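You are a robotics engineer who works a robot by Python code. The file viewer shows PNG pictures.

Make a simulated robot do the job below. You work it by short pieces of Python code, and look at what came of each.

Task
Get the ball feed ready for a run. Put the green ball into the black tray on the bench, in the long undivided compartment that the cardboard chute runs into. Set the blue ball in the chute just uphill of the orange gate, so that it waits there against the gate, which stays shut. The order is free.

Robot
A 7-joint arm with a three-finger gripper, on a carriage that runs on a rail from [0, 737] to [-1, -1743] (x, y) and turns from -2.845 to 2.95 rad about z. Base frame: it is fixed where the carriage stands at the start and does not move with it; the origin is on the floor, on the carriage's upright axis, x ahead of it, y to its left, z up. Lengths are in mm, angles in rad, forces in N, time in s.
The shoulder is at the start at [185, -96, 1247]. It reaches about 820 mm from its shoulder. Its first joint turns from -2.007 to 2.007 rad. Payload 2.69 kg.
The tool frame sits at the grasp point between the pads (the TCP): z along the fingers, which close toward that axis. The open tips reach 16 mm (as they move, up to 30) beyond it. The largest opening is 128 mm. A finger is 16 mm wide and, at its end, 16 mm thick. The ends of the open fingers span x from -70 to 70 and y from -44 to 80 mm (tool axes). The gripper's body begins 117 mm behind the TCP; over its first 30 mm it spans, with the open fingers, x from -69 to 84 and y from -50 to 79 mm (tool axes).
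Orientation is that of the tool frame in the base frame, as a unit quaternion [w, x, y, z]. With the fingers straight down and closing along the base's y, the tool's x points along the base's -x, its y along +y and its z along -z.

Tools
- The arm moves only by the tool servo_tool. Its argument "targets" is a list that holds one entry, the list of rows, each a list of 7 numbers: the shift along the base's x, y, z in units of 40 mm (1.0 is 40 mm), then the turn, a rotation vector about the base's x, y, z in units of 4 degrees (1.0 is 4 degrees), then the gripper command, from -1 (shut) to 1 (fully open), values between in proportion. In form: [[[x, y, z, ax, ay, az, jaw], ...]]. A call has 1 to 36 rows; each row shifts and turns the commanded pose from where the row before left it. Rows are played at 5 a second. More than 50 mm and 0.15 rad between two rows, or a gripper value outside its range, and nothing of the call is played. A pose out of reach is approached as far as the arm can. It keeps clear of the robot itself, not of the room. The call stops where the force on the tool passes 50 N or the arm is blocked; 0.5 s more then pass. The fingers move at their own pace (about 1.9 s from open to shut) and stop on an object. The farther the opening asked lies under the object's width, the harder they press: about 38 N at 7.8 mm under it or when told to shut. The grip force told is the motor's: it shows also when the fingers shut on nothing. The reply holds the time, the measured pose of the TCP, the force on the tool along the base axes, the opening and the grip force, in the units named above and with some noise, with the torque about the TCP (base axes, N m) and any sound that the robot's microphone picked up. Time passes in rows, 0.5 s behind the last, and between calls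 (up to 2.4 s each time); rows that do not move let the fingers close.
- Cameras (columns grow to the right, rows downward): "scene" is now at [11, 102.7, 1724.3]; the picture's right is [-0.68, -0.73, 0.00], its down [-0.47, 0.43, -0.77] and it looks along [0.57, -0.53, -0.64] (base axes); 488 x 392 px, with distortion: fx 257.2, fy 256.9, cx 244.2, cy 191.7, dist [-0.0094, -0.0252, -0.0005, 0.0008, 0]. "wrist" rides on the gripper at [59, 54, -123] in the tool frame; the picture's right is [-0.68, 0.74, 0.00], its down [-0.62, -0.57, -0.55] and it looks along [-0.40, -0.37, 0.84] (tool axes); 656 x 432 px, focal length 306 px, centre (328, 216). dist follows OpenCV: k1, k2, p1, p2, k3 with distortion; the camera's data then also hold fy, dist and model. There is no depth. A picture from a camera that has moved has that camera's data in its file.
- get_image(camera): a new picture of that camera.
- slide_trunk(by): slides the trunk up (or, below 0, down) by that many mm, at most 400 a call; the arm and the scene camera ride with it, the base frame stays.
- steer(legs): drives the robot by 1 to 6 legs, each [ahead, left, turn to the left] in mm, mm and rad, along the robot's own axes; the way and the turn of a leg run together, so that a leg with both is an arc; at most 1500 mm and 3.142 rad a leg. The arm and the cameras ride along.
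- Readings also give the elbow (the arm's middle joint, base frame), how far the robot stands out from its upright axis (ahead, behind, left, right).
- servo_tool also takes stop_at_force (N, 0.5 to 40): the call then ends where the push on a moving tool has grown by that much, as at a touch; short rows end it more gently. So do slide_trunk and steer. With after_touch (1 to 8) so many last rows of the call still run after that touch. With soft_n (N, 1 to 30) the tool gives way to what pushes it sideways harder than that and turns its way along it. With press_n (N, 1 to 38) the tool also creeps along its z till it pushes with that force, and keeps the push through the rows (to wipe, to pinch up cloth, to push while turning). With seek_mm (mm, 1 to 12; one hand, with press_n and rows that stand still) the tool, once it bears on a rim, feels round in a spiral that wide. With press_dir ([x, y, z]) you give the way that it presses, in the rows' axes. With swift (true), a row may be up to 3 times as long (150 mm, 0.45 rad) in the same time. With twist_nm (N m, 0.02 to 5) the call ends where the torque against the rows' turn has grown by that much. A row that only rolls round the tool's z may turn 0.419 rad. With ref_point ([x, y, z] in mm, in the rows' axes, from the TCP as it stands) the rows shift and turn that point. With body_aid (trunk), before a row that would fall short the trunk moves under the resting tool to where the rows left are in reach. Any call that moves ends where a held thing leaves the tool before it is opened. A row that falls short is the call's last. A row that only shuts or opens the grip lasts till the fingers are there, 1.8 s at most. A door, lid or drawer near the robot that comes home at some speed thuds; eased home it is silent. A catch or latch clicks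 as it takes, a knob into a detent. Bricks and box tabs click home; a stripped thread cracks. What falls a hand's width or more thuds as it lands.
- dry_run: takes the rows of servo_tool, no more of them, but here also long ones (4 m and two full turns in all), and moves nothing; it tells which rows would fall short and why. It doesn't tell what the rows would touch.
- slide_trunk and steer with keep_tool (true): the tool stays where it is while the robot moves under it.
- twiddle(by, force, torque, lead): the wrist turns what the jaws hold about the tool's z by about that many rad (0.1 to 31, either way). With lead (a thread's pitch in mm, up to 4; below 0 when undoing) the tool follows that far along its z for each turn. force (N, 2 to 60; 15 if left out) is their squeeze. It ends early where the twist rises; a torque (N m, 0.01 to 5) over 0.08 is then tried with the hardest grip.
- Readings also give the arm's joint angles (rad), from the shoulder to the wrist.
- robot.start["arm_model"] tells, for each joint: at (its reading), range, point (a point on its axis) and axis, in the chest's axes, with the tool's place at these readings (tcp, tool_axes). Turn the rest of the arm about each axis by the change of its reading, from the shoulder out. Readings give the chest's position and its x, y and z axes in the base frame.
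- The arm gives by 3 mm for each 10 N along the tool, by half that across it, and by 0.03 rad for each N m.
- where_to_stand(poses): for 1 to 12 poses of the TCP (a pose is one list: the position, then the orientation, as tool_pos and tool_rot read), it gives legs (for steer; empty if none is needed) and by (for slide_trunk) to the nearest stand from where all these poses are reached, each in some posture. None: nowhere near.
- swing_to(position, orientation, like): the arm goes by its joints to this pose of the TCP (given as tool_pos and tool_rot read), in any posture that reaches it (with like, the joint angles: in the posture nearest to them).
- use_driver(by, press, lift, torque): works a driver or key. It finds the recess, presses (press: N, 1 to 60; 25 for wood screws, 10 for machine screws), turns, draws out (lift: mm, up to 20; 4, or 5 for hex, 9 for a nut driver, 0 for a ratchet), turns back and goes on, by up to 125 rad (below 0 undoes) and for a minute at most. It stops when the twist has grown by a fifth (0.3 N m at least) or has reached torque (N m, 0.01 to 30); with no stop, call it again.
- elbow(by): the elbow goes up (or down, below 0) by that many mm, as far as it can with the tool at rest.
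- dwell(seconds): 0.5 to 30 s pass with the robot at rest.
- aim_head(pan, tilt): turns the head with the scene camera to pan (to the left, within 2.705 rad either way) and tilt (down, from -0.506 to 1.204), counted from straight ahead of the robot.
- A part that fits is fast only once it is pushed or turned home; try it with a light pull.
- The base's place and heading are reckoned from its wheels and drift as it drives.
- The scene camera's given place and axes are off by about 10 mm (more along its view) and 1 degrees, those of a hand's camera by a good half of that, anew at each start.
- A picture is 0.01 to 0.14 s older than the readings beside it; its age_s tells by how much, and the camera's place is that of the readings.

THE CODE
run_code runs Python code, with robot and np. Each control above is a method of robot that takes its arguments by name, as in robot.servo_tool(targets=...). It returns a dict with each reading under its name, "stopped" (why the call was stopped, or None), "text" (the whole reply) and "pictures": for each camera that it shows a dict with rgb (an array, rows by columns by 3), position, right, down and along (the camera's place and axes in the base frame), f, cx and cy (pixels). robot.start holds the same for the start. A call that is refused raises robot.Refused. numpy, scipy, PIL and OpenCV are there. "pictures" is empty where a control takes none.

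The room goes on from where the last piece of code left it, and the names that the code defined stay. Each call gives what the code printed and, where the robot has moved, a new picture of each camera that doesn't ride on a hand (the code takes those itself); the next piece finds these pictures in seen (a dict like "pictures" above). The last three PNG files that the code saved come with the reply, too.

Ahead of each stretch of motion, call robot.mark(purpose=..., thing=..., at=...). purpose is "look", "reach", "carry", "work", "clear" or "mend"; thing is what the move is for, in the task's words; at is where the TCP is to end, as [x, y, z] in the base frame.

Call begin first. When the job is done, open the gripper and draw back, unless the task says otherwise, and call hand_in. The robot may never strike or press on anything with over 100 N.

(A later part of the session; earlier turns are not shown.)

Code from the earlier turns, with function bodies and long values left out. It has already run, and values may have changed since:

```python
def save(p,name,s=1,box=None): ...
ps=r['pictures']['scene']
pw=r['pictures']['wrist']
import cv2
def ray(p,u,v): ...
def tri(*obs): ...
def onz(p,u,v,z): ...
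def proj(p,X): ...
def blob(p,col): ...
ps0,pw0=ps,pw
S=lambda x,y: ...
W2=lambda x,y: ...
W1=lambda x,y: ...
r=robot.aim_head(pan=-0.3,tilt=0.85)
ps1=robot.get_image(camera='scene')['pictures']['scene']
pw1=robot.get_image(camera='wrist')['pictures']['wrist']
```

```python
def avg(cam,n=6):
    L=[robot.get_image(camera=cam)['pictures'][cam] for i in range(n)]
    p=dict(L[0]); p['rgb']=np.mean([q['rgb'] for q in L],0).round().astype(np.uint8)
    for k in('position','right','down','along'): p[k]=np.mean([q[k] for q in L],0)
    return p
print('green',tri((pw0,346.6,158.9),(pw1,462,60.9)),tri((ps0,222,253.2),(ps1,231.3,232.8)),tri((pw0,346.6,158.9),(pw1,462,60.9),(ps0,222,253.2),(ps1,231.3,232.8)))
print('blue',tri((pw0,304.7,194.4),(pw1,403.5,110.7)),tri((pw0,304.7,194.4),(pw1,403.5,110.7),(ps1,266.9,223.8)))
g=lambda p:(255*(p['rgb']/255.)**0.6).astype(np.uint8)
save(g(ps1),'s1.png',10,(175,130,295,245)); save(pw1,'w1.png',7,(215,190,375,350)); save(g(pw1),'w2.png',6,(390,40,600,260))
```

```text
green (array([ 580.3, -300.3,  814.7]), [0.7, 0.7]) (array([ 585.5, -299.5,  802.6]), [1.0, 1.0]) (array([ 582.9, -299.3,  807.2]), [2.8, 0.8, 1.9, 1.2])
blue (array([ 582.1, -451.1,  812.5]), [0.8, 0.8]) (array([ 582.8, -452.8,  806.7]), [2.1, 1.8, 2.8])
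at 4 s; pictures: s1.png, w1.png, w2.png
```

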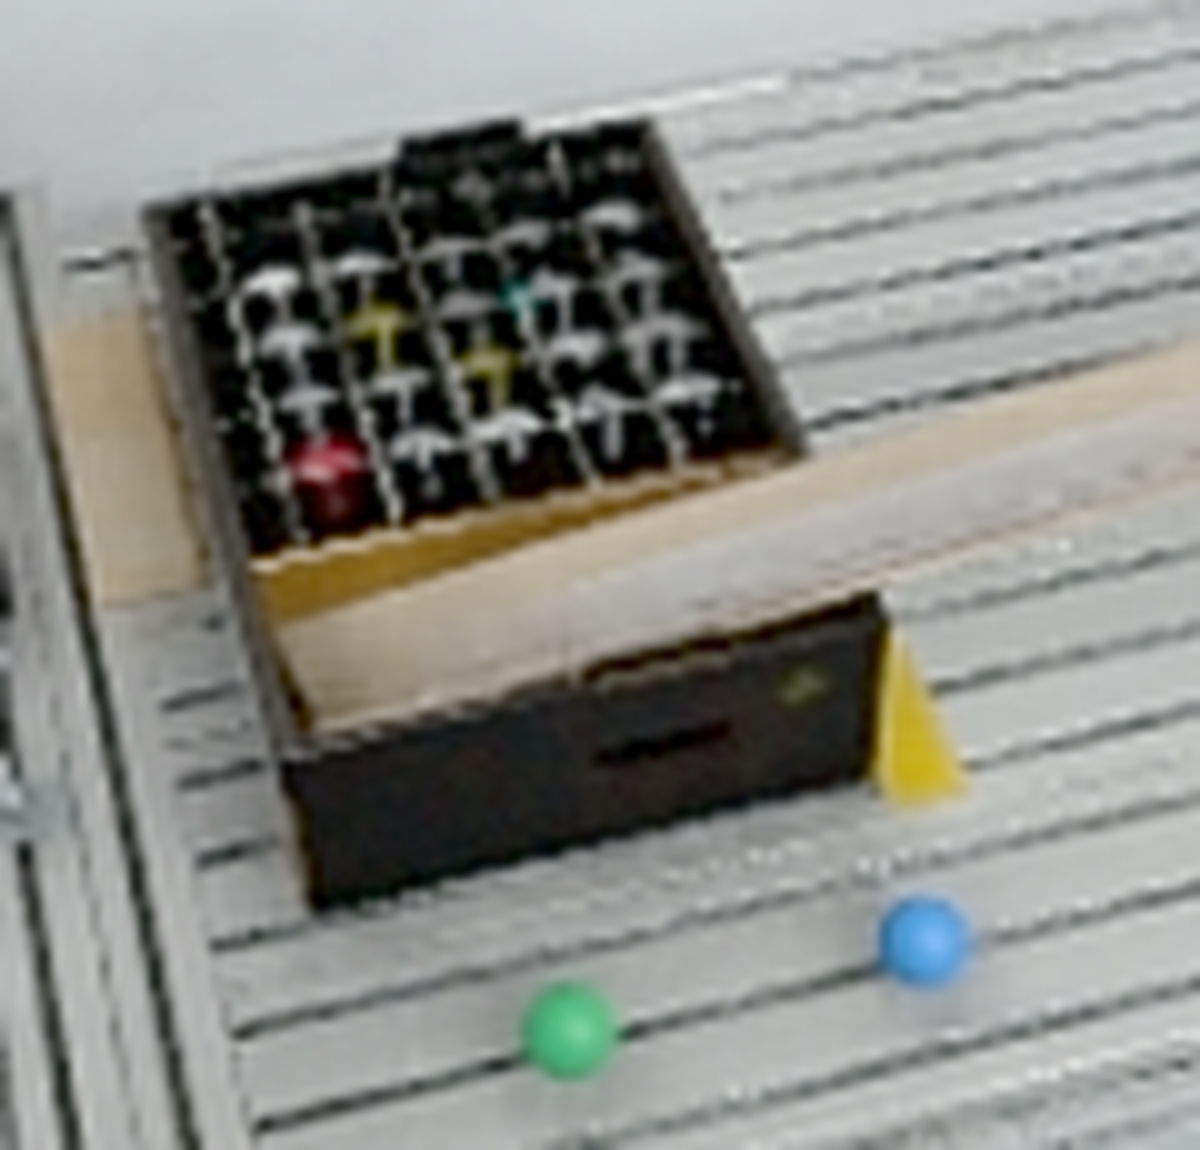

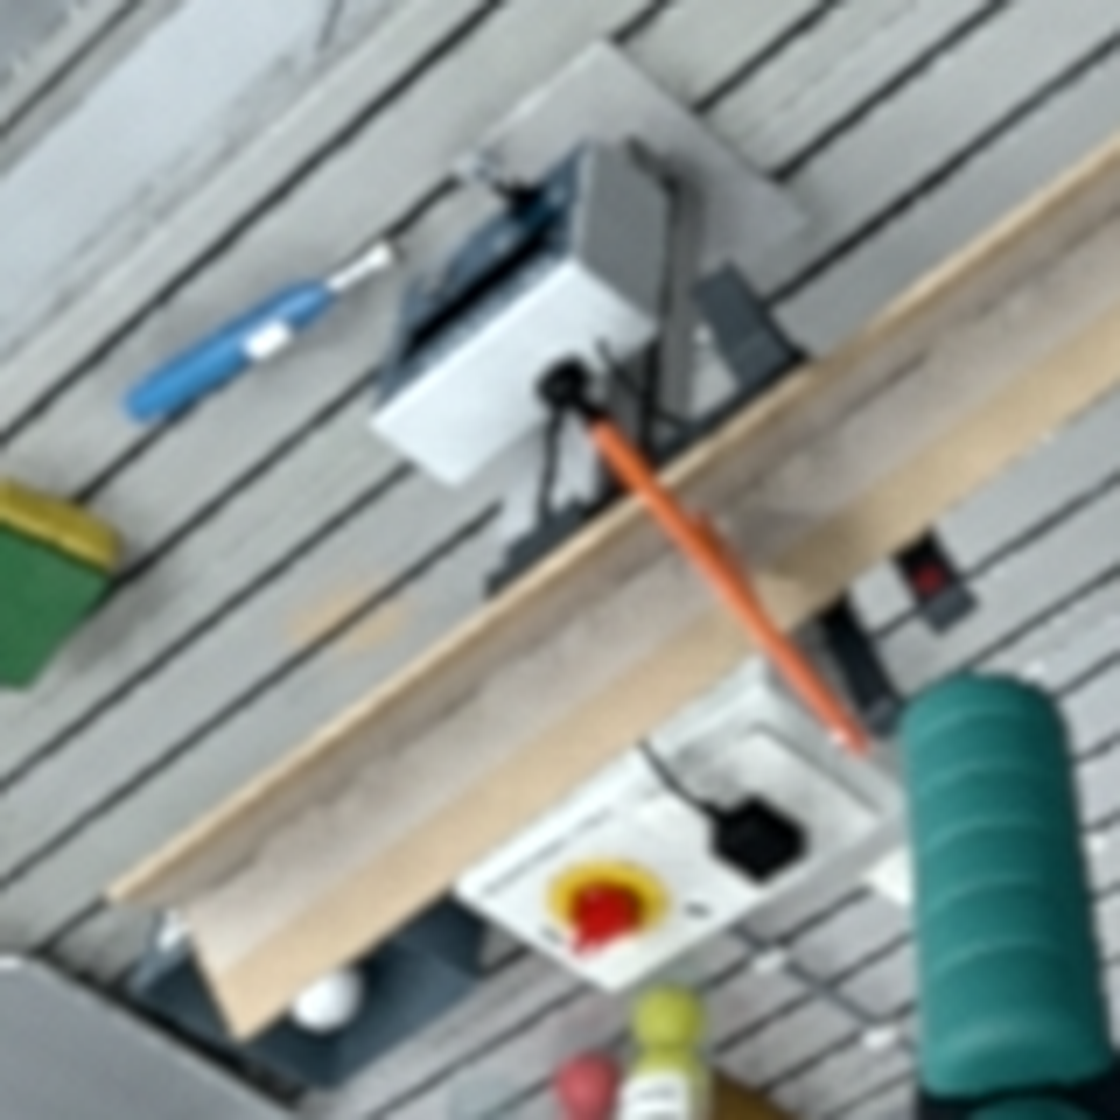

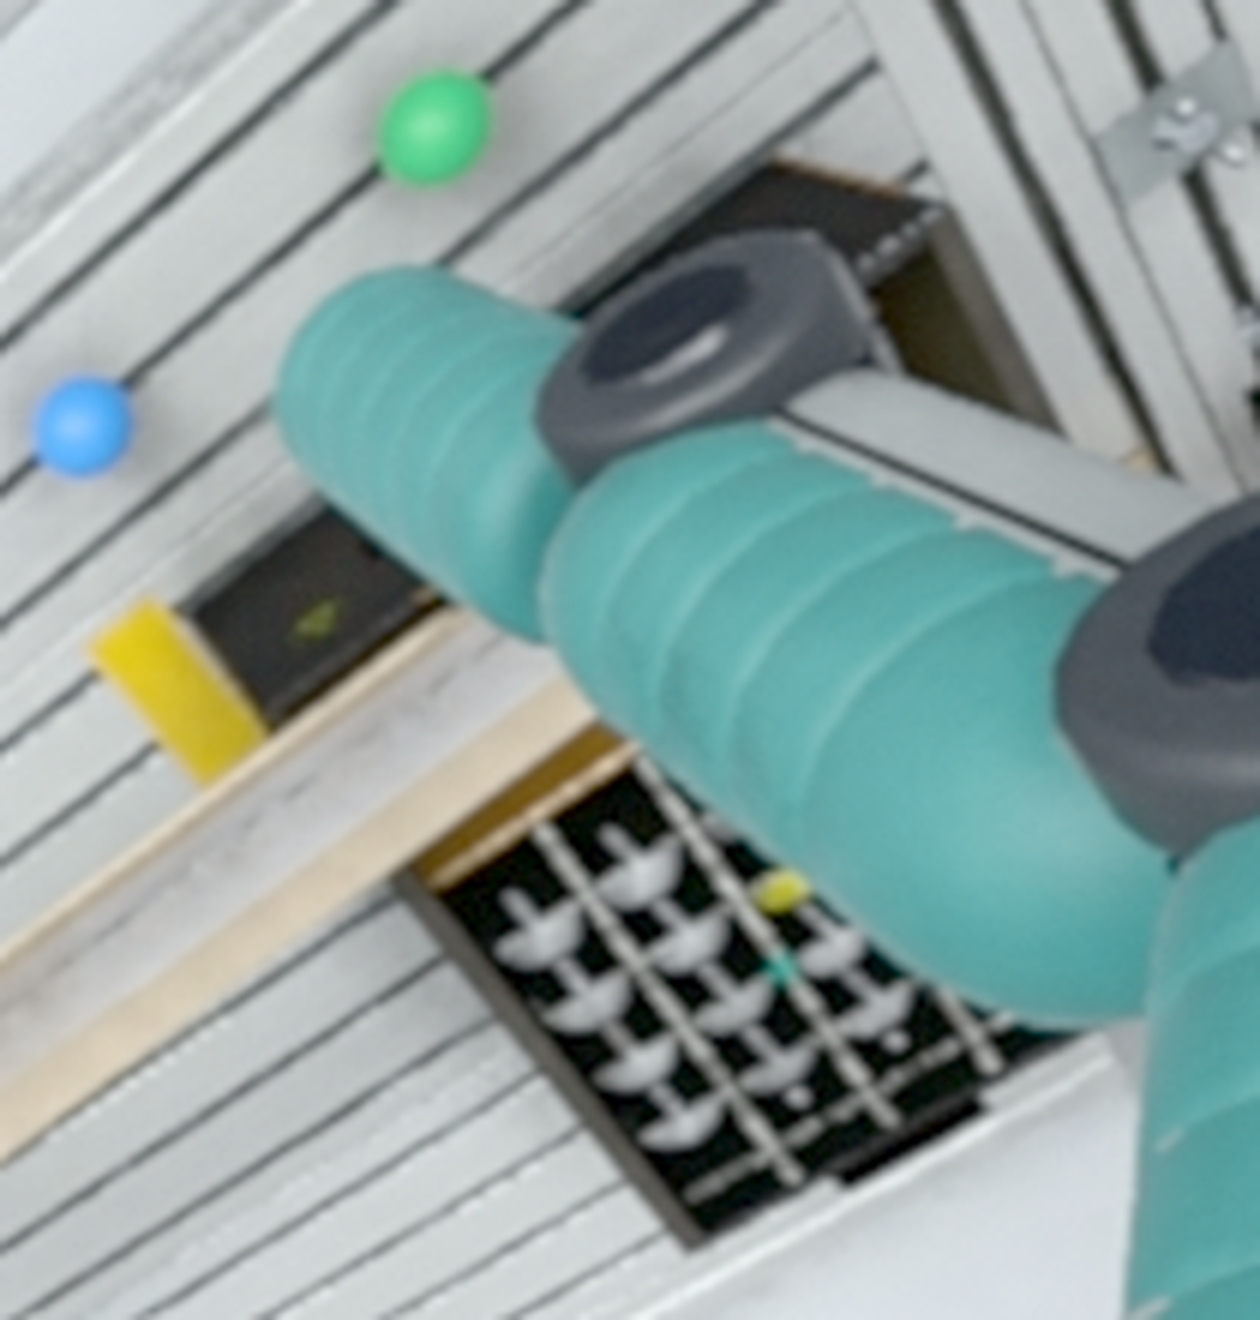

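```python
def crop(p,s,x0,y0): return lambda x,y:(p,x/s+x0-.5,y/s+y0-.5)
Sb=crop(ps1,10,175,130); V1=crop(pw1,7,215,190); V2=crop(pw1,6,390,40)
feats={'tray FL top':[S(363,760),W2(703,290),Sb(283,757),V2(942,203)],
'tray FL bot':[S(375,855),W2(645,192),Sb(308,908),V2(775,160)],
'tray BL top':[S(117,512),W2(1135,800),Sb(142,208)],
'tray BR top':[W2(685,1047),Sb(648,120),V2(695,1250)],
'tray FR top':[W2(225,660),Sb(888,620)],
'div L':[S(290,675),W2(832,482),Sb(250,568)],
'div R':[S(540,537),W2(392,772),Sb(785,455),V2(432,885)],
'chute low far':[S(318,700),Sb(272,627)],
'chute far':[S(1135,142),W1(230,910),V1(240,1040)],
'chute near':[S(1187,188),W1(127,810),V1(107,897)],
'chute V':[W1(200,805),V1(183,910)],
'knob':[W1(413,473),V1(565,385)],
'gate tip':[W1(565,532),V1(700,512)],
'bar end':[W1(660,722),V1(862,750)],
'box corner':[S(1090,378),W1(375,428),V1(372,425)],
'plate corner':[W1(597,98),V1(603,40)],
}
for k,v in feats.items(): print(k,tri(*v))
from scipy.spatial.transform import Rotation as Rot
from scipy.optimize import least_squares
AM=robot.start['arm_model']
def fk(q,chest):
    T=np.eye(4);pts=[]
    for i in range(7):
        a=np.array(AM['axis'][i]);a=a/np.linalg.norm(a);p=np.array(AM['point'][i])
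        pts.append(T[:3,:3]@p+T[:3,3]+chest)
        R=Rot.from_rotvec(a*(q[i]-AM['at'][i])).as_matrix();Ti=np.eye(4);Ti[:3,:3]=R;Ti[:3,3]=p-R@p;T=T@Ti
    return T[:3,:3]@np.array(AM['tcp'])+T[:3,3]+chest,T[:3,:3]@np.array(AM['tool_axes']).T,pts
def Q2R(q): return Rot.from_quat([q[1],q[2],q[3],q[0]])
def R2Q(R): x,y,z,w=R.as_quat(); return [w,x,y,z]
R0=Q2R([0,0,1,0])
def ori(yaw,lean_x=0,lean_y=0):
    # fingers lean toward +x by lean_x, toward +y by lean_y (deg)
    return Rot.from_rotvec(np.radians([lean_y,-lean_x,0]))*Rot.from_euler('z',yaw,degrees=True)*R0
def longrows(P,R,wps):
    rows=[];P=np.array(P,float)
    for p,Rn,j in wps:
        rows.append([*((np.array(p)-P)/40),*(np.degrees((Rn*R.inv()).as_rotvec())/4),j]);P=np.array(p,float);R=Rn
    return [[[float(x) for x in r_] for r_ in rows]]
cur=r
for lean in (0,5,10,15):
    d=robot.dry_run(targets=longrows(cur['tool_pos'],Q2R(cur['tool_rot']),[([582,-300,960],ori(0),0),([582,-300,820],ori(0),0),([582,-300,980],ori(0),0),([730,-260,980],ori(0,lean),0),([730,-260,890],ori(0,lean),0)]))
    print(lean,d['text'])
```

```text
tray FL top (array([ 677.7, -211. ,  904.9]), [1.9, 2.9, 1.2, 2.2])
tray FL bot (array([ 681.2, -210.4,  798.1]), [3.5, 2.4, 0.4, 2.0])
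tray BL top (array([1030.6, -211. ,  907.8]), [5.2, 4.9, 2.2])
tray BR top (array([1023.2, -460.8,  907.4]), [3.6, 5.5, 2.1])
tray FR top (array([ 703.1, -479.4,  871.3]), [0.7, 0.7])
div L (array([ 785.5, -218.9,  903.5]), [0.3, 0.2, 0.4])
div R (array([ 787.8, -455. ,  897.8]), [1.1, 1.3, 4.5, 2.5])
chute low far (array([ 752. , -221.3,  901.2]), [0.5, 0.5])
chute far (array([  648.1, -1002.7,  1114.1]), [8.8, 4.0, 6.0])
chute near (array([  588.4, -1001.4,  1094. ]), [7.0, 3.6, 5.4])
chute V (array([ 615.3, -989.9, 1088.1]), [0.5, 0.5])
knob (array([ 557.5, -754. , 1070.6]), [0.4, 0.4])
gate tip (array([ 638.2, -780.6, 1038.7]), [1.7, 1.7])
bar end (array([ 700.1, -770.6, 1100.6]), [2.1, 2.1])
box corner (array([ 582.4, -898.3,  949.9]), [5.0, 3.7, 3.0])
plate corner (array([ 584.6, -795.4,  792.3]), [0.9, 0.9])
0 every row is in reach
5 every row is in reach
10 every row is in reach
15 every row is in reach
at 4 s; pictures: scene
```

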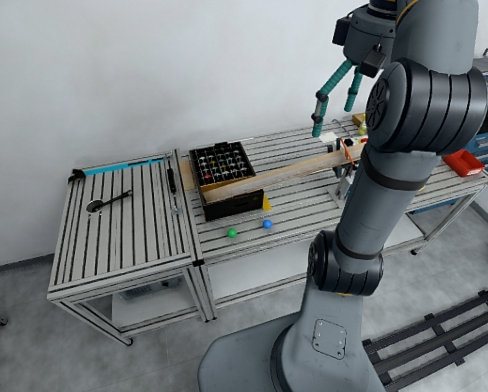

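```python
from scipy.interpolate import CubicSpline
chest=np.array(cur['chest position'])
lo,hi=np.array(AM['range']).T
def ik(p,R,q0,chest):
    def f(q):
        P,M,_=fk(q,chest)
        return np.r_[P-p,300*(Rot.from_matrix(M)*R.inv()).as_rotvec(),2*(q-q0)]
    s=least_squares(f,np.clip(q0,lo+1e-3,hi-1e-3),bounds=(lo,hi));return s.x,np.linalg.norm(s.fun[:6])
for yaw in(-68,52):
    q=np.array(cur['joint angles']);P=np.array(cur['tool_pos']);y0=0
    for tgt in ([582,-300,940],[582,-300,830],[725,-260,980],[725,-260,900]):
        for t in np.linspace(0,1,12)[1:]:
            q,e=ik(P+(np.array(tgt)-P)*t,ori(y0+(yaw-y0)*t),q,chest)
        P=np.array(tgt,float);y0=yaw;print(yaw,tgt,q.round(2),round(e,1))
    d=robot.dry_run(targets=longrows(cur['tool_pos'],Q2R(cur['tool_rot']),[([582,-300,960],ori(yaw),0),([582,-300,820],ori(yaw),0),([582,-300,980],ori(yaw),0),([730,-260,980],ori(yaw),0),([730,-260,890],ori(yaw),0)]))
    print(d['text'])
print('left table corner',tri((ps0,608/3-.5,875/3-.5),(ps1,596/3-.5,786/3-.5),(pw0,752/2-.5,183/2-.5)))
```

```text
-68 [582, -300, 940] [-0.19  0.21  0.89  1.85 -0.12  0.46  1.05] 0.0
-68 [582, -300, 830] [-0.19  0.21  1.23  1.69 -0.06  0.26  1.1 ] 0.0
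-68 [725, -260, 980] [-0.12  0.03  1.26  0.73 -0.39  1.36  0.89] 0.0
-68 [725, -260, 900] [-0.12  0.03  1.48  0.58 -0.35  1.27  0.92] 0.0
every row is in reach
52 [582, -300, 940] [ 0.15 -0.28  0.89  1.84 -0.12  0.47 -0.9 ] 0.0
52 [582, -300, 830] [ 0.14 -0.26  1.24  1.68 -0.07  0.26 -0.85] 0.0
52 [725, -260, 980] [-0.02 -0.1   1.26  0.72 -0.39  1.37 -1.18] 0.0
52 [725, -260, 900] [-0.04 -0.07  1.48  0.57 -0.36  1.28 -1.15] 0.0
every row is in reach
left table corner (array([ 517.6, -144.5,  764.7]), [4.6, 1.3, 5.6])
at 4 s; pictures: scene
```

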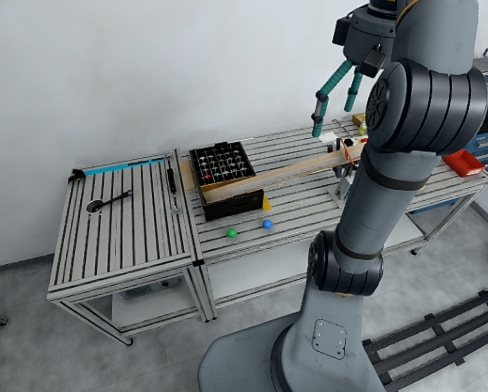

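```python
from scipy.spatial.transform import Slerp
J=lambda mm:-1+2*mm/128
def path(P0,wps,rad=40):
    pts=[np.array(P0,float)]+[np.array(w,float) for w in wps];out=[pts[0]]
    for i in range(1,len(pts)-1):
        a,b,c=pts[i-1:i+2];la,lc=np.linalg.norm(a-b),np.linalg.norm(c-b)
        A=b+(a-b)/la*min(rad,la*(.9 if i==1 else .5));C=b+(c-b)/lc*min(rad,lc*(.9 if i==len(pts)-2 else .5))
        out+=[(1-t)**2*A+2*t*(1-t)*b+t*t*C for t in np.linspace(0,1,15)]
    out=np.array(out+[pts[-1]]);s=np.r_[0,np.cumsum(np.linalg.norm(np.diff(out,axis=0),axis=1))]
    return out,s
def mkrows(P0,Ra,wps,Rb,j0,j1,n,rad=40,jt=(0,1),rt=(0,1)):
    out,s=path(P0,wps,rad);t=np.linspace(0,1,n+1);u=t*t*(3-2*t)
    X=np.stack([np.interp(u*s[-1],s,out[:,k]) for k in range(3)],1)
    rv=np.degrees((Rb*Ra.inv()).as_rotvec());ur=np.clip((u-rt[0])/(rt[1]-rt[0]),0,1)
    rows=[]
    for i in range(1,n+1):
        jj=j0+(j1-j0)*np.clip((t[i]-jt[0])/(jt[1]-jt[0]),0,1)
        rows.append([float(x) for x in(*((X[i]-X[i-1])/40),*(rv*(ur[i]-ur[i-1])/4),jj)])
    return rows
def go(wps,Rb,j0,j1,n,rad=40,jt=(0,1),rt=(0,1),pre=[],post=[],**kw):
    global cur
    rows=pre+mkrows(cur['tool_pos'],Q2R(cur['tool_rot']),wps,Rb,j0,j1,n,rad,jt,rt)+post
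    cur=robot.servo_tool(targets=[rows],**kw);print(cur['stopped'],cur['text']);return cur
rows=mkrows(cur['tool_pos'],Q2R(cur['tool_rot']),[[581,-300,1060],[581,-300,925]],ori(52),1,J(72),24,rad=120)
d=robot.dry_run(targets=[rows]);print(d['text'],np.linalg.norm(np.array(rows)[:,:3],axis=1).max()*40)
if 'every row' in d['text']:
    robot.mark(purpose='reach',thing='green ball',at=[581,-300,828])
    cur=robot.servo_tool(targets=[rows]);print(cur['text'])
    pw2=robot.get_image(camera='wrist')['pictures']['wrist'];save(pw2,'w.png',2);print(blob(pw2,'g'),blob(pw2,'b'))
```

```text
every row is in reach 36.2091267549821
clock: 8.9
tool_pos: [581.6, -300.1, 924.1]
tool_rot: [0.001, -0.439, 0.898, 0.0]
force: [0.4, 0.6, 0.7]
torque: [0.01, 0.03, -0.01]
finger_gap: 72.2
finger_force: 0.1
joint angles: [0.171, -0.307, 0.937, 1.833, -0.108, 0.428, -0.881]
elbow: [464.3, -316.1, 1406.8]
joints allow a turn about the tool's z of: [4.189, -2.094]
trunk travel left (down, up): [-884.0, 106.0]
robot x, y, heading: [-0.4, -321.7, 0.0]
stands out: [652.0, 218.0, 1269.0, 1631.0]
chest position: [-0.5, -322.8, 1267.6]
chest axes: [[1.0, -0.0015, -0.0001], [0.0015, 1.0, 0.0001], [0.0001, -0.0001, 1.0]]
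head pan, tilt: [-0.302, 0.85]
[([325.1, 136.9], [300, 112, 51, 51, 1957])] [([119.4, 105.0], [86, 78, 66, 55, 2644])]
at 9 s; pictures: scene, w.png
```

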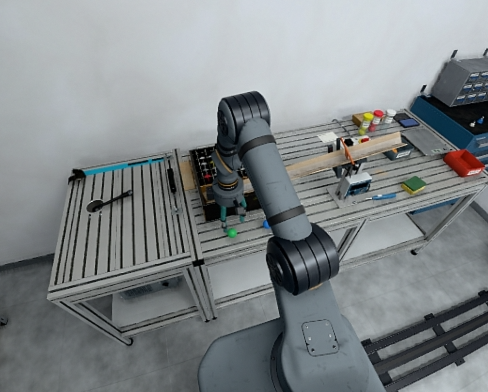

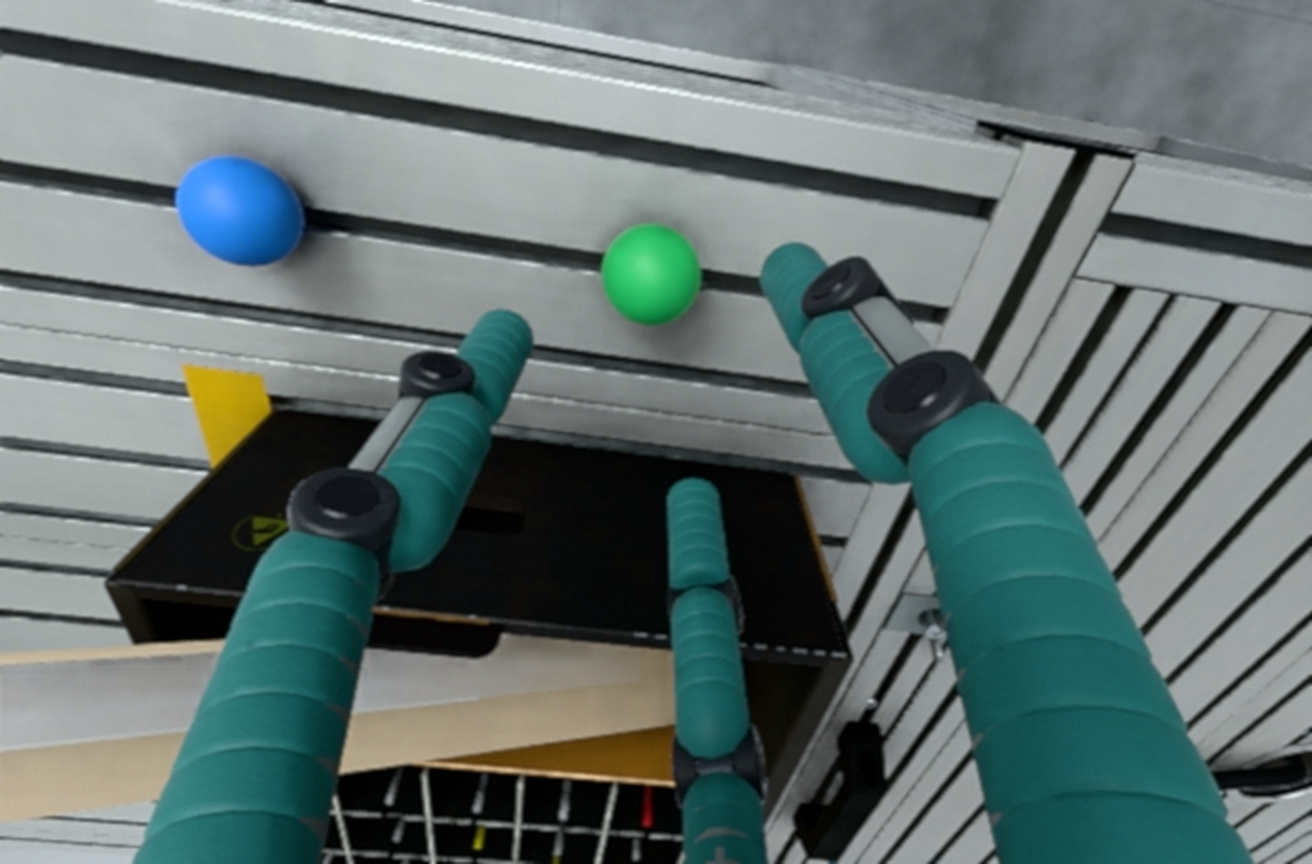

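```python
from scipy.ndimage import map_coordinates
def ballfit(p,col,c=None):
    im=p['rgb'].astype(float)
    ch=(im[...,1]-np.maximum(im[...,0],im[...,2])) if col=='g' else (im[...,2]-np.maximum(im[...,0],im[...,1]))
    if c is None:
        b=max(blob(p,col),key=lambda b:b[1][4]);c=b[0];R=max(b[1][2:4])/2
    else: c,R=c[:2],c[2]
    E=[]
    for a in np.linspace(0,2*np.pi,72,endpoint=False):
        rr=np.arange(R*.5,R*1.5,.1);v=map_coordinates(ch,[c[1]+rr*np.sin(a),c[0]+rr*np.cos(a)],order=3,mode='nearest')
        k=np.argmin(np.convolve(np.gradient(v),np.ones(15)/15,'same'));E.append((c[0]+rr[k]*np.cos(a),c[1]+rr[k]*np.sin(a)))
    D=np.array([ray(p,*e)[1] for e in E])
    s=least_squares(lambda x:(np.arccos(D@ray(p,x[0],x[1])[1])-x[2])*p['f'],[c[0],c[1],R/p['f']],loss='cauchy',f_scale=.3)
    return s.x,np.median(abs(s.fun))
BF={}
for n,p,col,c in [('g0',pw0,'g',(346.6,158.9,7)),('g1',pw1,'g',(462,60.9,9)),('g2',pw2,'g',None),('b0',pw0,'b',(304.7,194.4,7)),('b1',pw1,'b',(403.5,110.7,8)),('b2',pw2,'b',None)]:
    x,e=ballfit(p,col,c);o,d=ray(p,x[0],x[1]);BF[n]=(p,x[0],x[1]);print(n,x.round(4),round(e,2),'if r=20:',(o+d*20/np.sin(x[2])).round(1))
print(tri(BF['g0'],BF['g1'],BF['g2']),tri(BF['b0'],BF['b1'],BF['b2']))
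U=crop(pw2,2,0,0)
print('FL top',tri(W2(703,290),V2(942,203),U(850,657)))
print('FL bot',tri(W2(645,192),V2(775,160),U(800,476)))
print('FR top',tri(W2(225,660),Sb(888,620),U(106,582)))
print(pw2['position'])
ps2=seen['scene']
save(g(pw2),'w1.png',3,(0,230,500,432)); save(ps2,'s1.png',6,(180,100,440,250))
```

```text
g0 [3.462517e+02 1.590722e+02 2.270000e-02] 0.14 if r=20: [ 611.8 -321.9  726.8]
g1 [4.619631e+02 6.096640e+01 2.340000e-02] 0.05 if r=20: [ 604.  -285.8  745.5]
g2 [3.251489e+02 1.372371e+02 7.720000e-02] 0.11 if r=20: [ 584.7 -302.8  801.7]
b0 [3.041561e+02 1.946015e+02 2.220000e-02] 0.13 if r=20: [ 603.  -478.6  754.2]
b1 [4.032767e+02 1.108095e+02 2.430000e-02] 0.07 if r=20: [ 599.2 -451.5  761.2]
b2 [1.207938e+02 1.058392e+02 6.740000e-02] 0.15 if r=20: [ 585.7 -462.1  803.8]
(array([ 580. , -301.7,  815.5]), [0.8, 1.2, 1.7]) (array([ 579.7, -451.3,  819.2]), [1.5, 1.0, 1.3])
FL top (array([ 679.5, -210.3,  901.6]), [1.8, 1.9, 2.5])
FL bot (array([ 677.9, -211.7,  799.9]), [1.8, 0.2, 2.0])
FR top (array([ 681.8, -466.7,  903.4]), [4.9, 4.4, 2.9])
[ 501.5 -314.3 1047.1]
at 9 s; pictures: w1.png, s1.png
```

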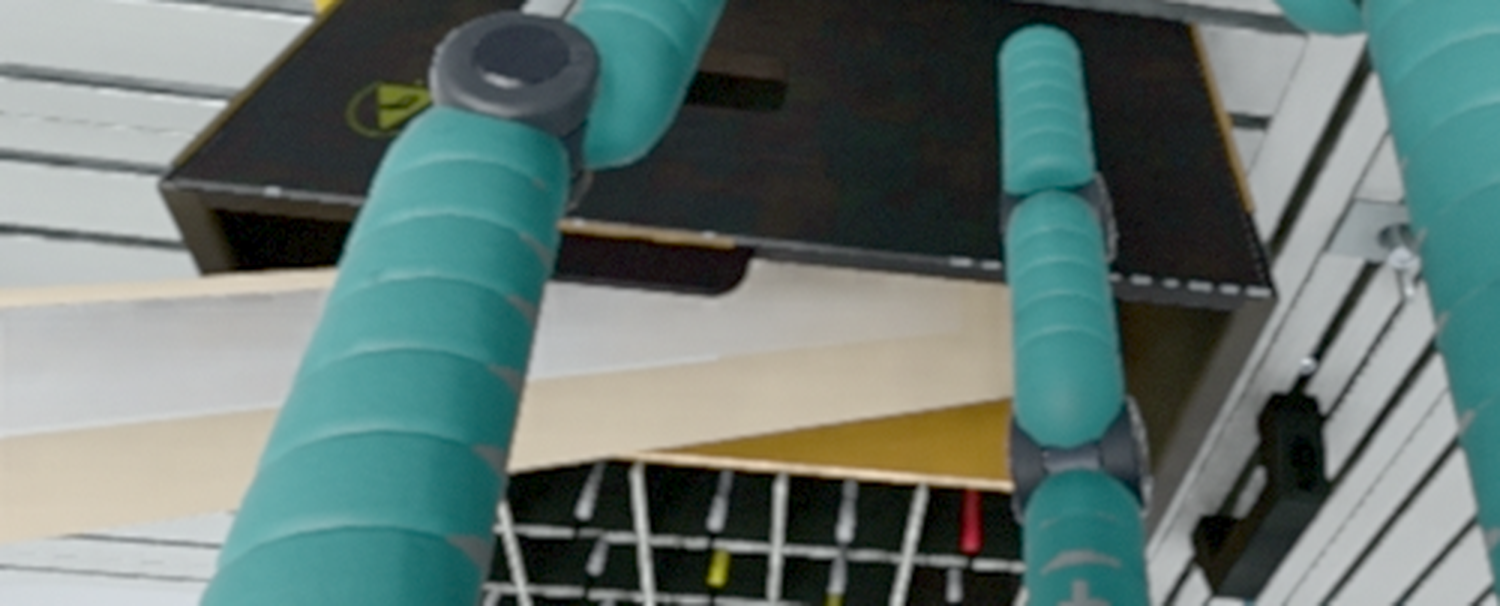

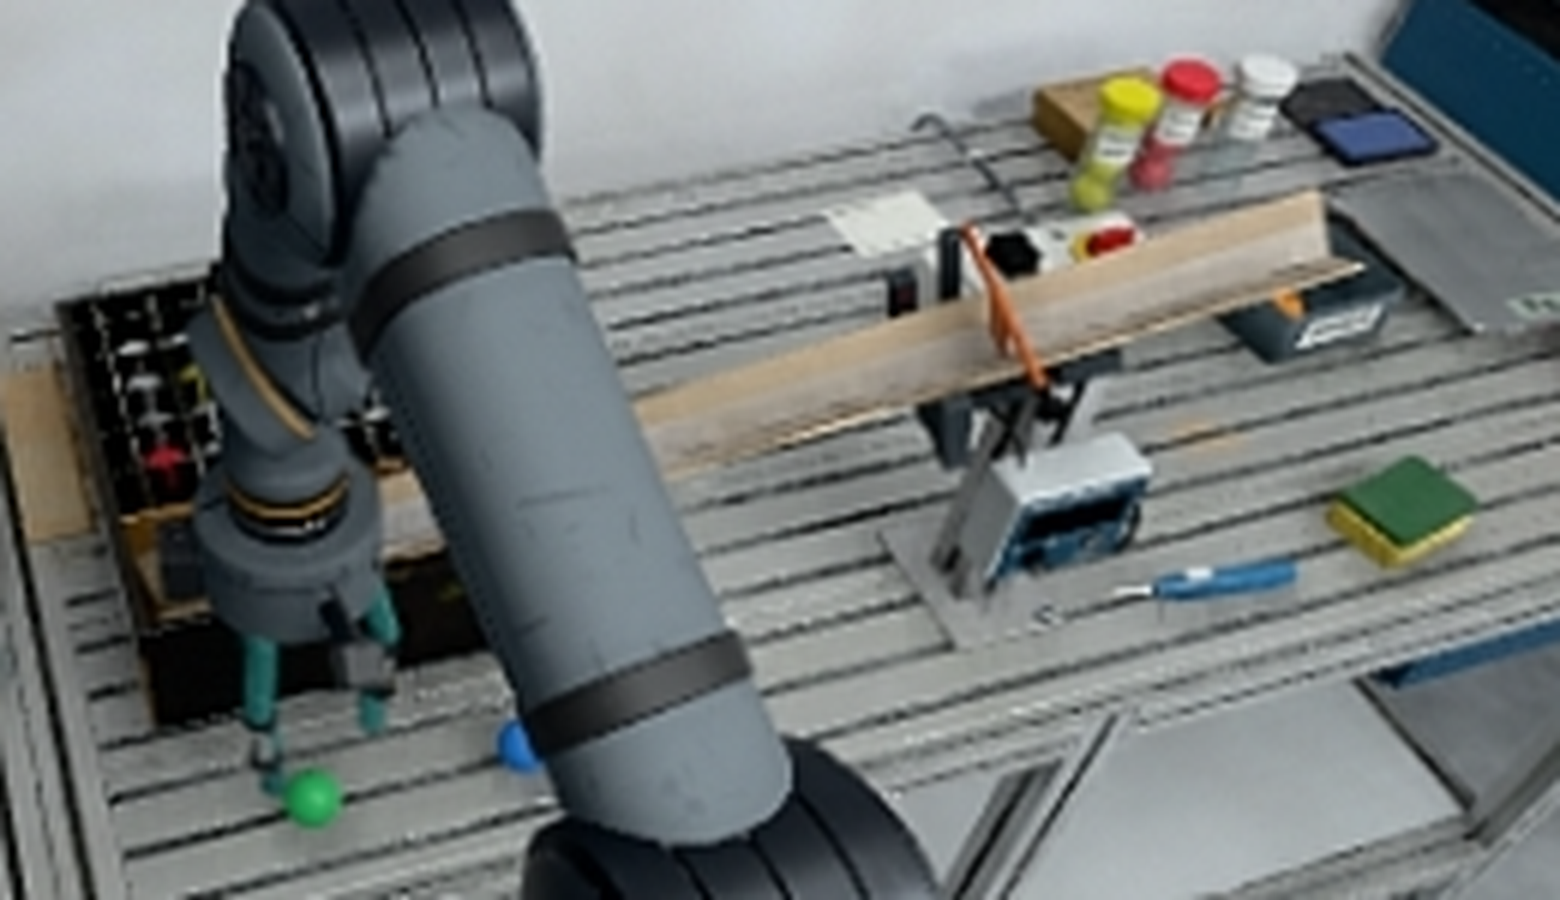

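```python
Rt=Q2R(cur['tool_rot']).as_matrix();Pt=np.array(cur['tool_pos'])
camT=dict(position=Rt.T@(pw2['position']-Pt),right=Rt.T@pw2['right'],down=Rt.T@pw2['down'],along=Rt.T@pw2['along'],f=305.6,cx=328.,cy=216.)
print(camT)
def fingerview(p,gap,tipz,cam,s=6,h=40):
    out=[]
    for a in (90,210,330):
        c=np.array([np.cos(np.radians(a)),np.sin(np.radians(a)),0])*(gap/2+8)+[0,0,tipz-8]
        u=proj(cam,c);x0,y0=int(u[0]-h),int(u[1]-h*.7)
        im=cv2.resize(p['rgb'][y0:y0+2*h,x0:x0+2*h],None,fx=s,fy=s,interpolation=cv2.INTER_CUBIC)
        for dz in(0,-18):
            cc=c+[0,0,dz];d=cc-cam['position'];d/=np.linalg.norm(d);e1=np.cross(d,[1,0,0]);e1/=np.linalg.norm(e1);e2=np.cross(d,e1)
            pts=np.array([(proj(cam,cc+8*(e1*np.cos(t)+e2*np.sin(t)))-[x0,y0]+.5)*s for t in np.linspace(0,6.29,40)])
            cv2.polylines(im,[pts.astype(np.int32)],True,(255,0,0),1)
        out.append(im)
    return np.hstack(out)
save(np.vstack([fingerview(pw1,127.9,16,camT),fingerview(pw2,72.2,28,camT)]),'f.png')
```

```text
{'position': array([  60.1835254 ,   54.37958536, -123.15621773]), 'right': array([-0.67626512,  0.73660079,  0.00096834]), 'down': array([-0.61659209, -0.56525604, -0.547996  ]), 'along': array([-0.40313717, -0.37114367,  0.83645249]), 'f': 305.6, 'cx': 328.0, 'cy': 216.0}
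at 9 s; pictures: f.png
```

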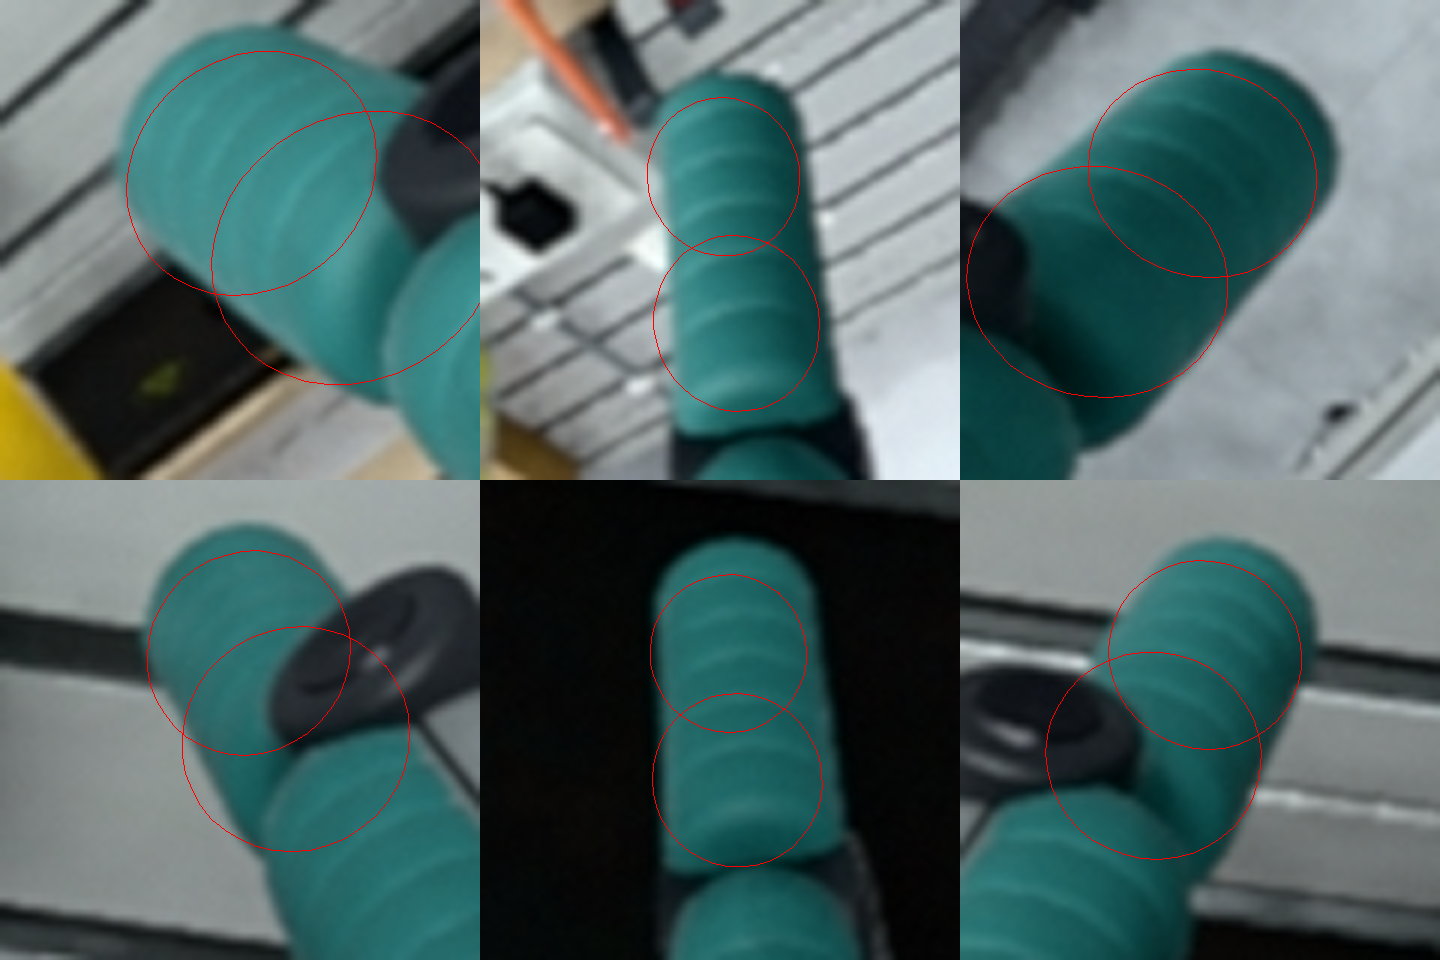

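```python
robot.mark(purpose='reach',thing='green ball',at=[582,-303,834])
go([[582,-303,834]],ori(52),J(72),J(62),8)
def wpic():
    p=robot.get_image(camera='wrist')['pictures']['wrist'];return p
pw3=wpic();save(pw3,'w.png',2)
x,e=ballfit(pw3,'g');o,d=ray(pw3,x[0],x[1]);BF['g3']=(pw3,x[0],x[1]);print(x,e,(o+d*20/np.sin(x[2])).round(1),tri(BF['g2'],BF['g3']),tri(BF['g0'],BF['g1'],BF['g2'],BF['g3']))
```

```text
None clock: 10.8
tool_pos: [581.9, -302.8, 834.9]
tool_rot: [-0.003, -0.44, 0.898, 0.001]
force: [1.1, 0.7, 0.1]
torque: [0.01, 0.03, 0.02]
finger_gap: 62.1
finger_force: 0.0
joint angles: [0.162, -0.286, 1.22, 1.677, -0.073, 0.288, -0.857]
elbow: [493.6, -315.2, 1332.8]
joints allow a turn about the tool's z of: [4.189, -2.094]
trunk travel left (down, up): [-884.0, 106.0]
robot x, y, heading: [-0.4, -321.7, 0.0]
stands out: [654.0, 219.0, 1269.0, 1631.0]
chest position: [-0.5, -322.7, 1267.6]
chest axes: [[1.0, -0.0015, -0.0001], [0.0015, 1.0, 0.0], [0.0001, 0.0, 1.0]]
head pan, tilt: [-0.302, 0.85]
[3.30558939e+02 1.94248866e+02 1.18283435e-01] 0.15071862777987938 [ 584.9 -302.6  810.4] (array([ 576.6, -304. ,  825.8]), [0.2, 0.2]) (array([ 579.9, -302.2,  816.9]), [1.3, 1.6, 1.4, 1.8])
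at 11 s; pictures: scene, w.png
```

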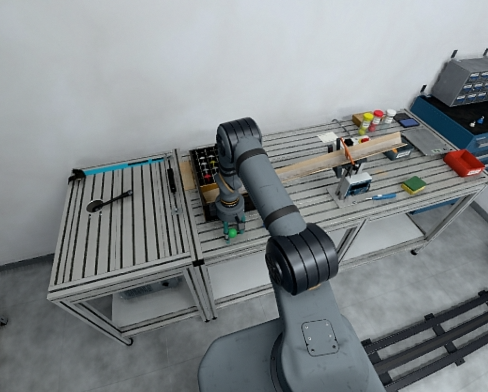

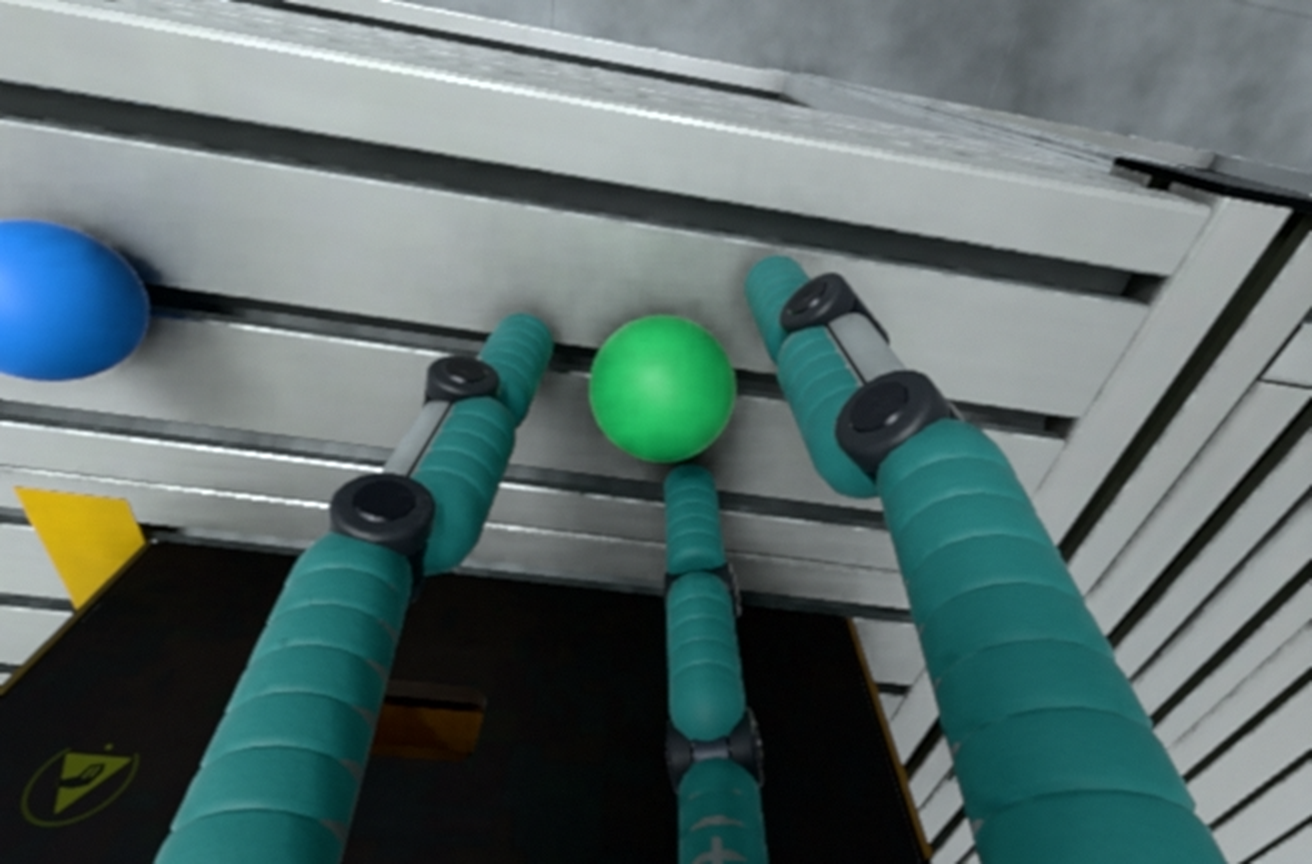

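```python
still=lambda j,n=1:[[0,0,0,0,0,0,float(j)]]*n
cur=robot.servo_tool(targets=[still(J(50))+still(J(42))+still(J(34),2)]);print(cur['text'])
pw4=wpic();save(pw4,'w.png',2)
x,e=ballfit(pw4,'g');print(x,e)
```

```text
clock: 12.6
tool_pos: [581.7, -302.9, 834.8]
tool_rot: [-0.003, -0.44, 0.898, 0.001]
force: [0.1, 0.5, -0.4]
mean force: [0.0, 0.09, -0.14]
torque: [-0.02, 0.03, 0.02]
finger_gap: 37.3
finger_force: 9.0
joint angles: [0.164, -0.288, 1.222, 1.679, -0.073, 0.286, -0.857]
elbow: [493.6, -315.2, 1332.8]
joints allow a turn about the tool's z of: [4.189, -2.094]
trunk travel left (down, up): [-884.0, 106.0]
robot x, y, heading: [-0.4, -321.7, 0.0]
stands out: [654.0, 219.0, 1269.0, 1631.0]
chest position: [-0.6, -322.7, 1267.6]
chest axes: [[1.0, -0.0015, 0.0], [0.0015, 1.0, 0.0], [0.0, 0.0, 1.0]]
head pan, tilt: [-0.302, 0.85]
[3.30958786e+02 1.98771466e+02 1.17481144e-01] 0.2217420421346294
at 13 s; pictures: scene, w.png
```

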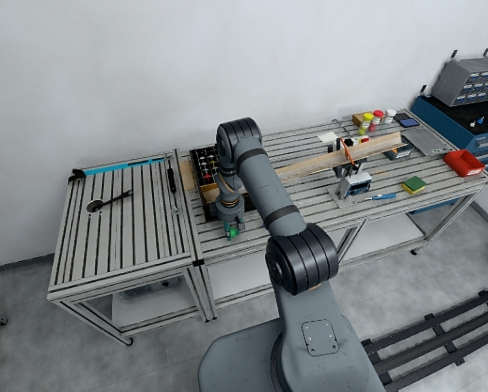

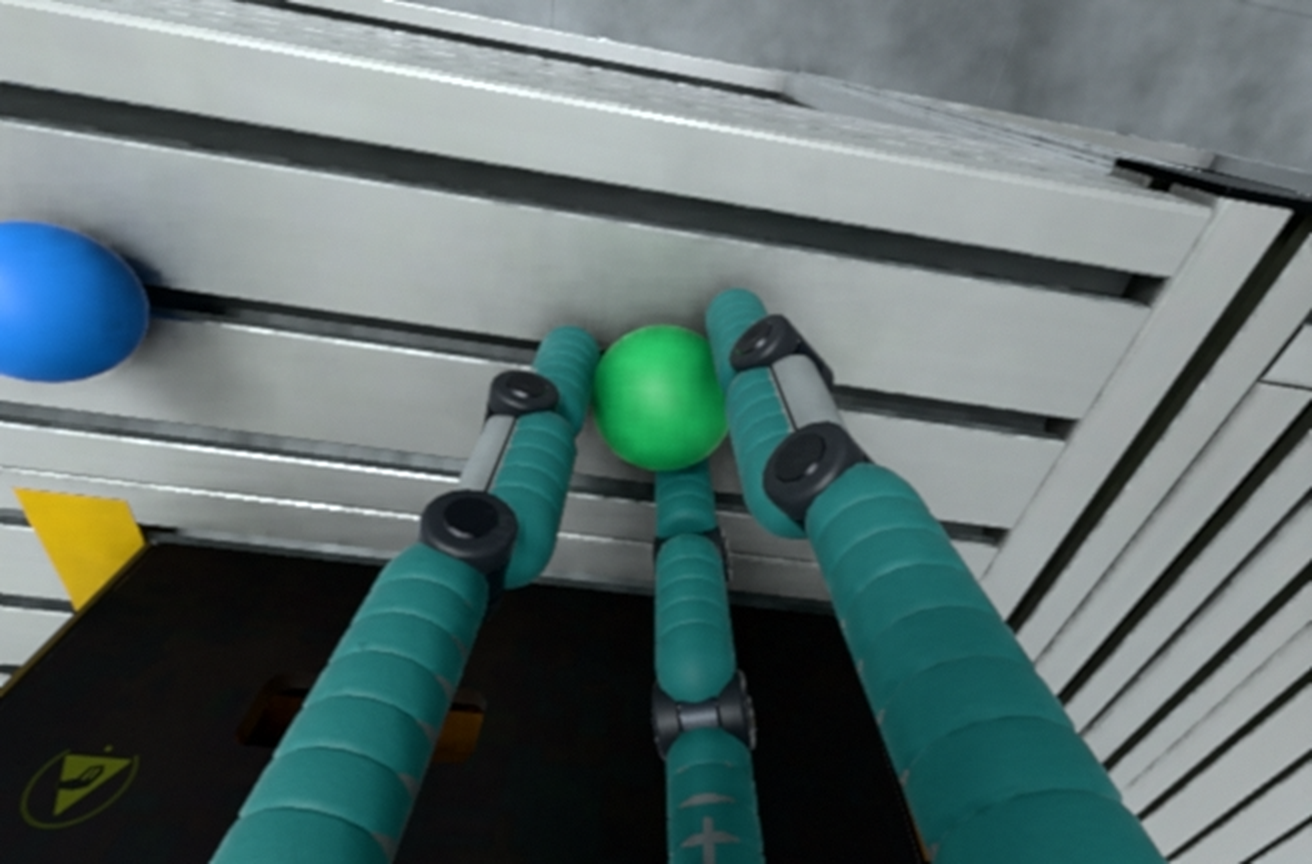

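```python
robot.mark(purpose='carry',thing='green ball',at=[722,-265,905])
go([[582,-303,985],[718,-268,985],[718,-268,960]],ori(52),J(34),J(34),18,rad=70)
pw5=wpic();save(pw5,'w.png',2);save(g(pw5),'w1.png',4,(180,80,480,330))
x,e=ballfit(pw5,'g');print(x,e)
```

```text
None clock: 16.7
tool_pos: [719.0, -268.0, 960.4]
tool_rot: [0.001, -0.437, 0.899, -0.002]
force: [1.2, -0.9, -0.5]
torque: [-0.04, 0.02, 0.0]
finger_gap: 37.3
finger_force: 9.3
joint angles: [0.014, -0.131, 1.253, 0.831, -0.347, 1.241, -1.129]
elbow: [500.4, -291.4, 1325.5]
joints allow a turn about the tool's z of: [4.363, -1.745]
trunk travel left (down, up): [-884.0, 106.0]
robot x, y, heading: [-0.4, -321.7, 0.0]
stands out: [788.0, 219.0, 1269.0, 1631.0]
chest position: [-1.0, -323.0, 1268.0]
chest axes: [[1.0, -0.0015, 0.0001], [0.0015, 1.0, -0.0001], [-0.0001, 0.0001, 1.0]]
head pan, tilt: [-0.302, 0.85]
[3.30778145e+02 1.98611849e+02 1.19109722e-01] 0.3201252194322034
at 17 s; pictures: scene, w.png, w1.png
```

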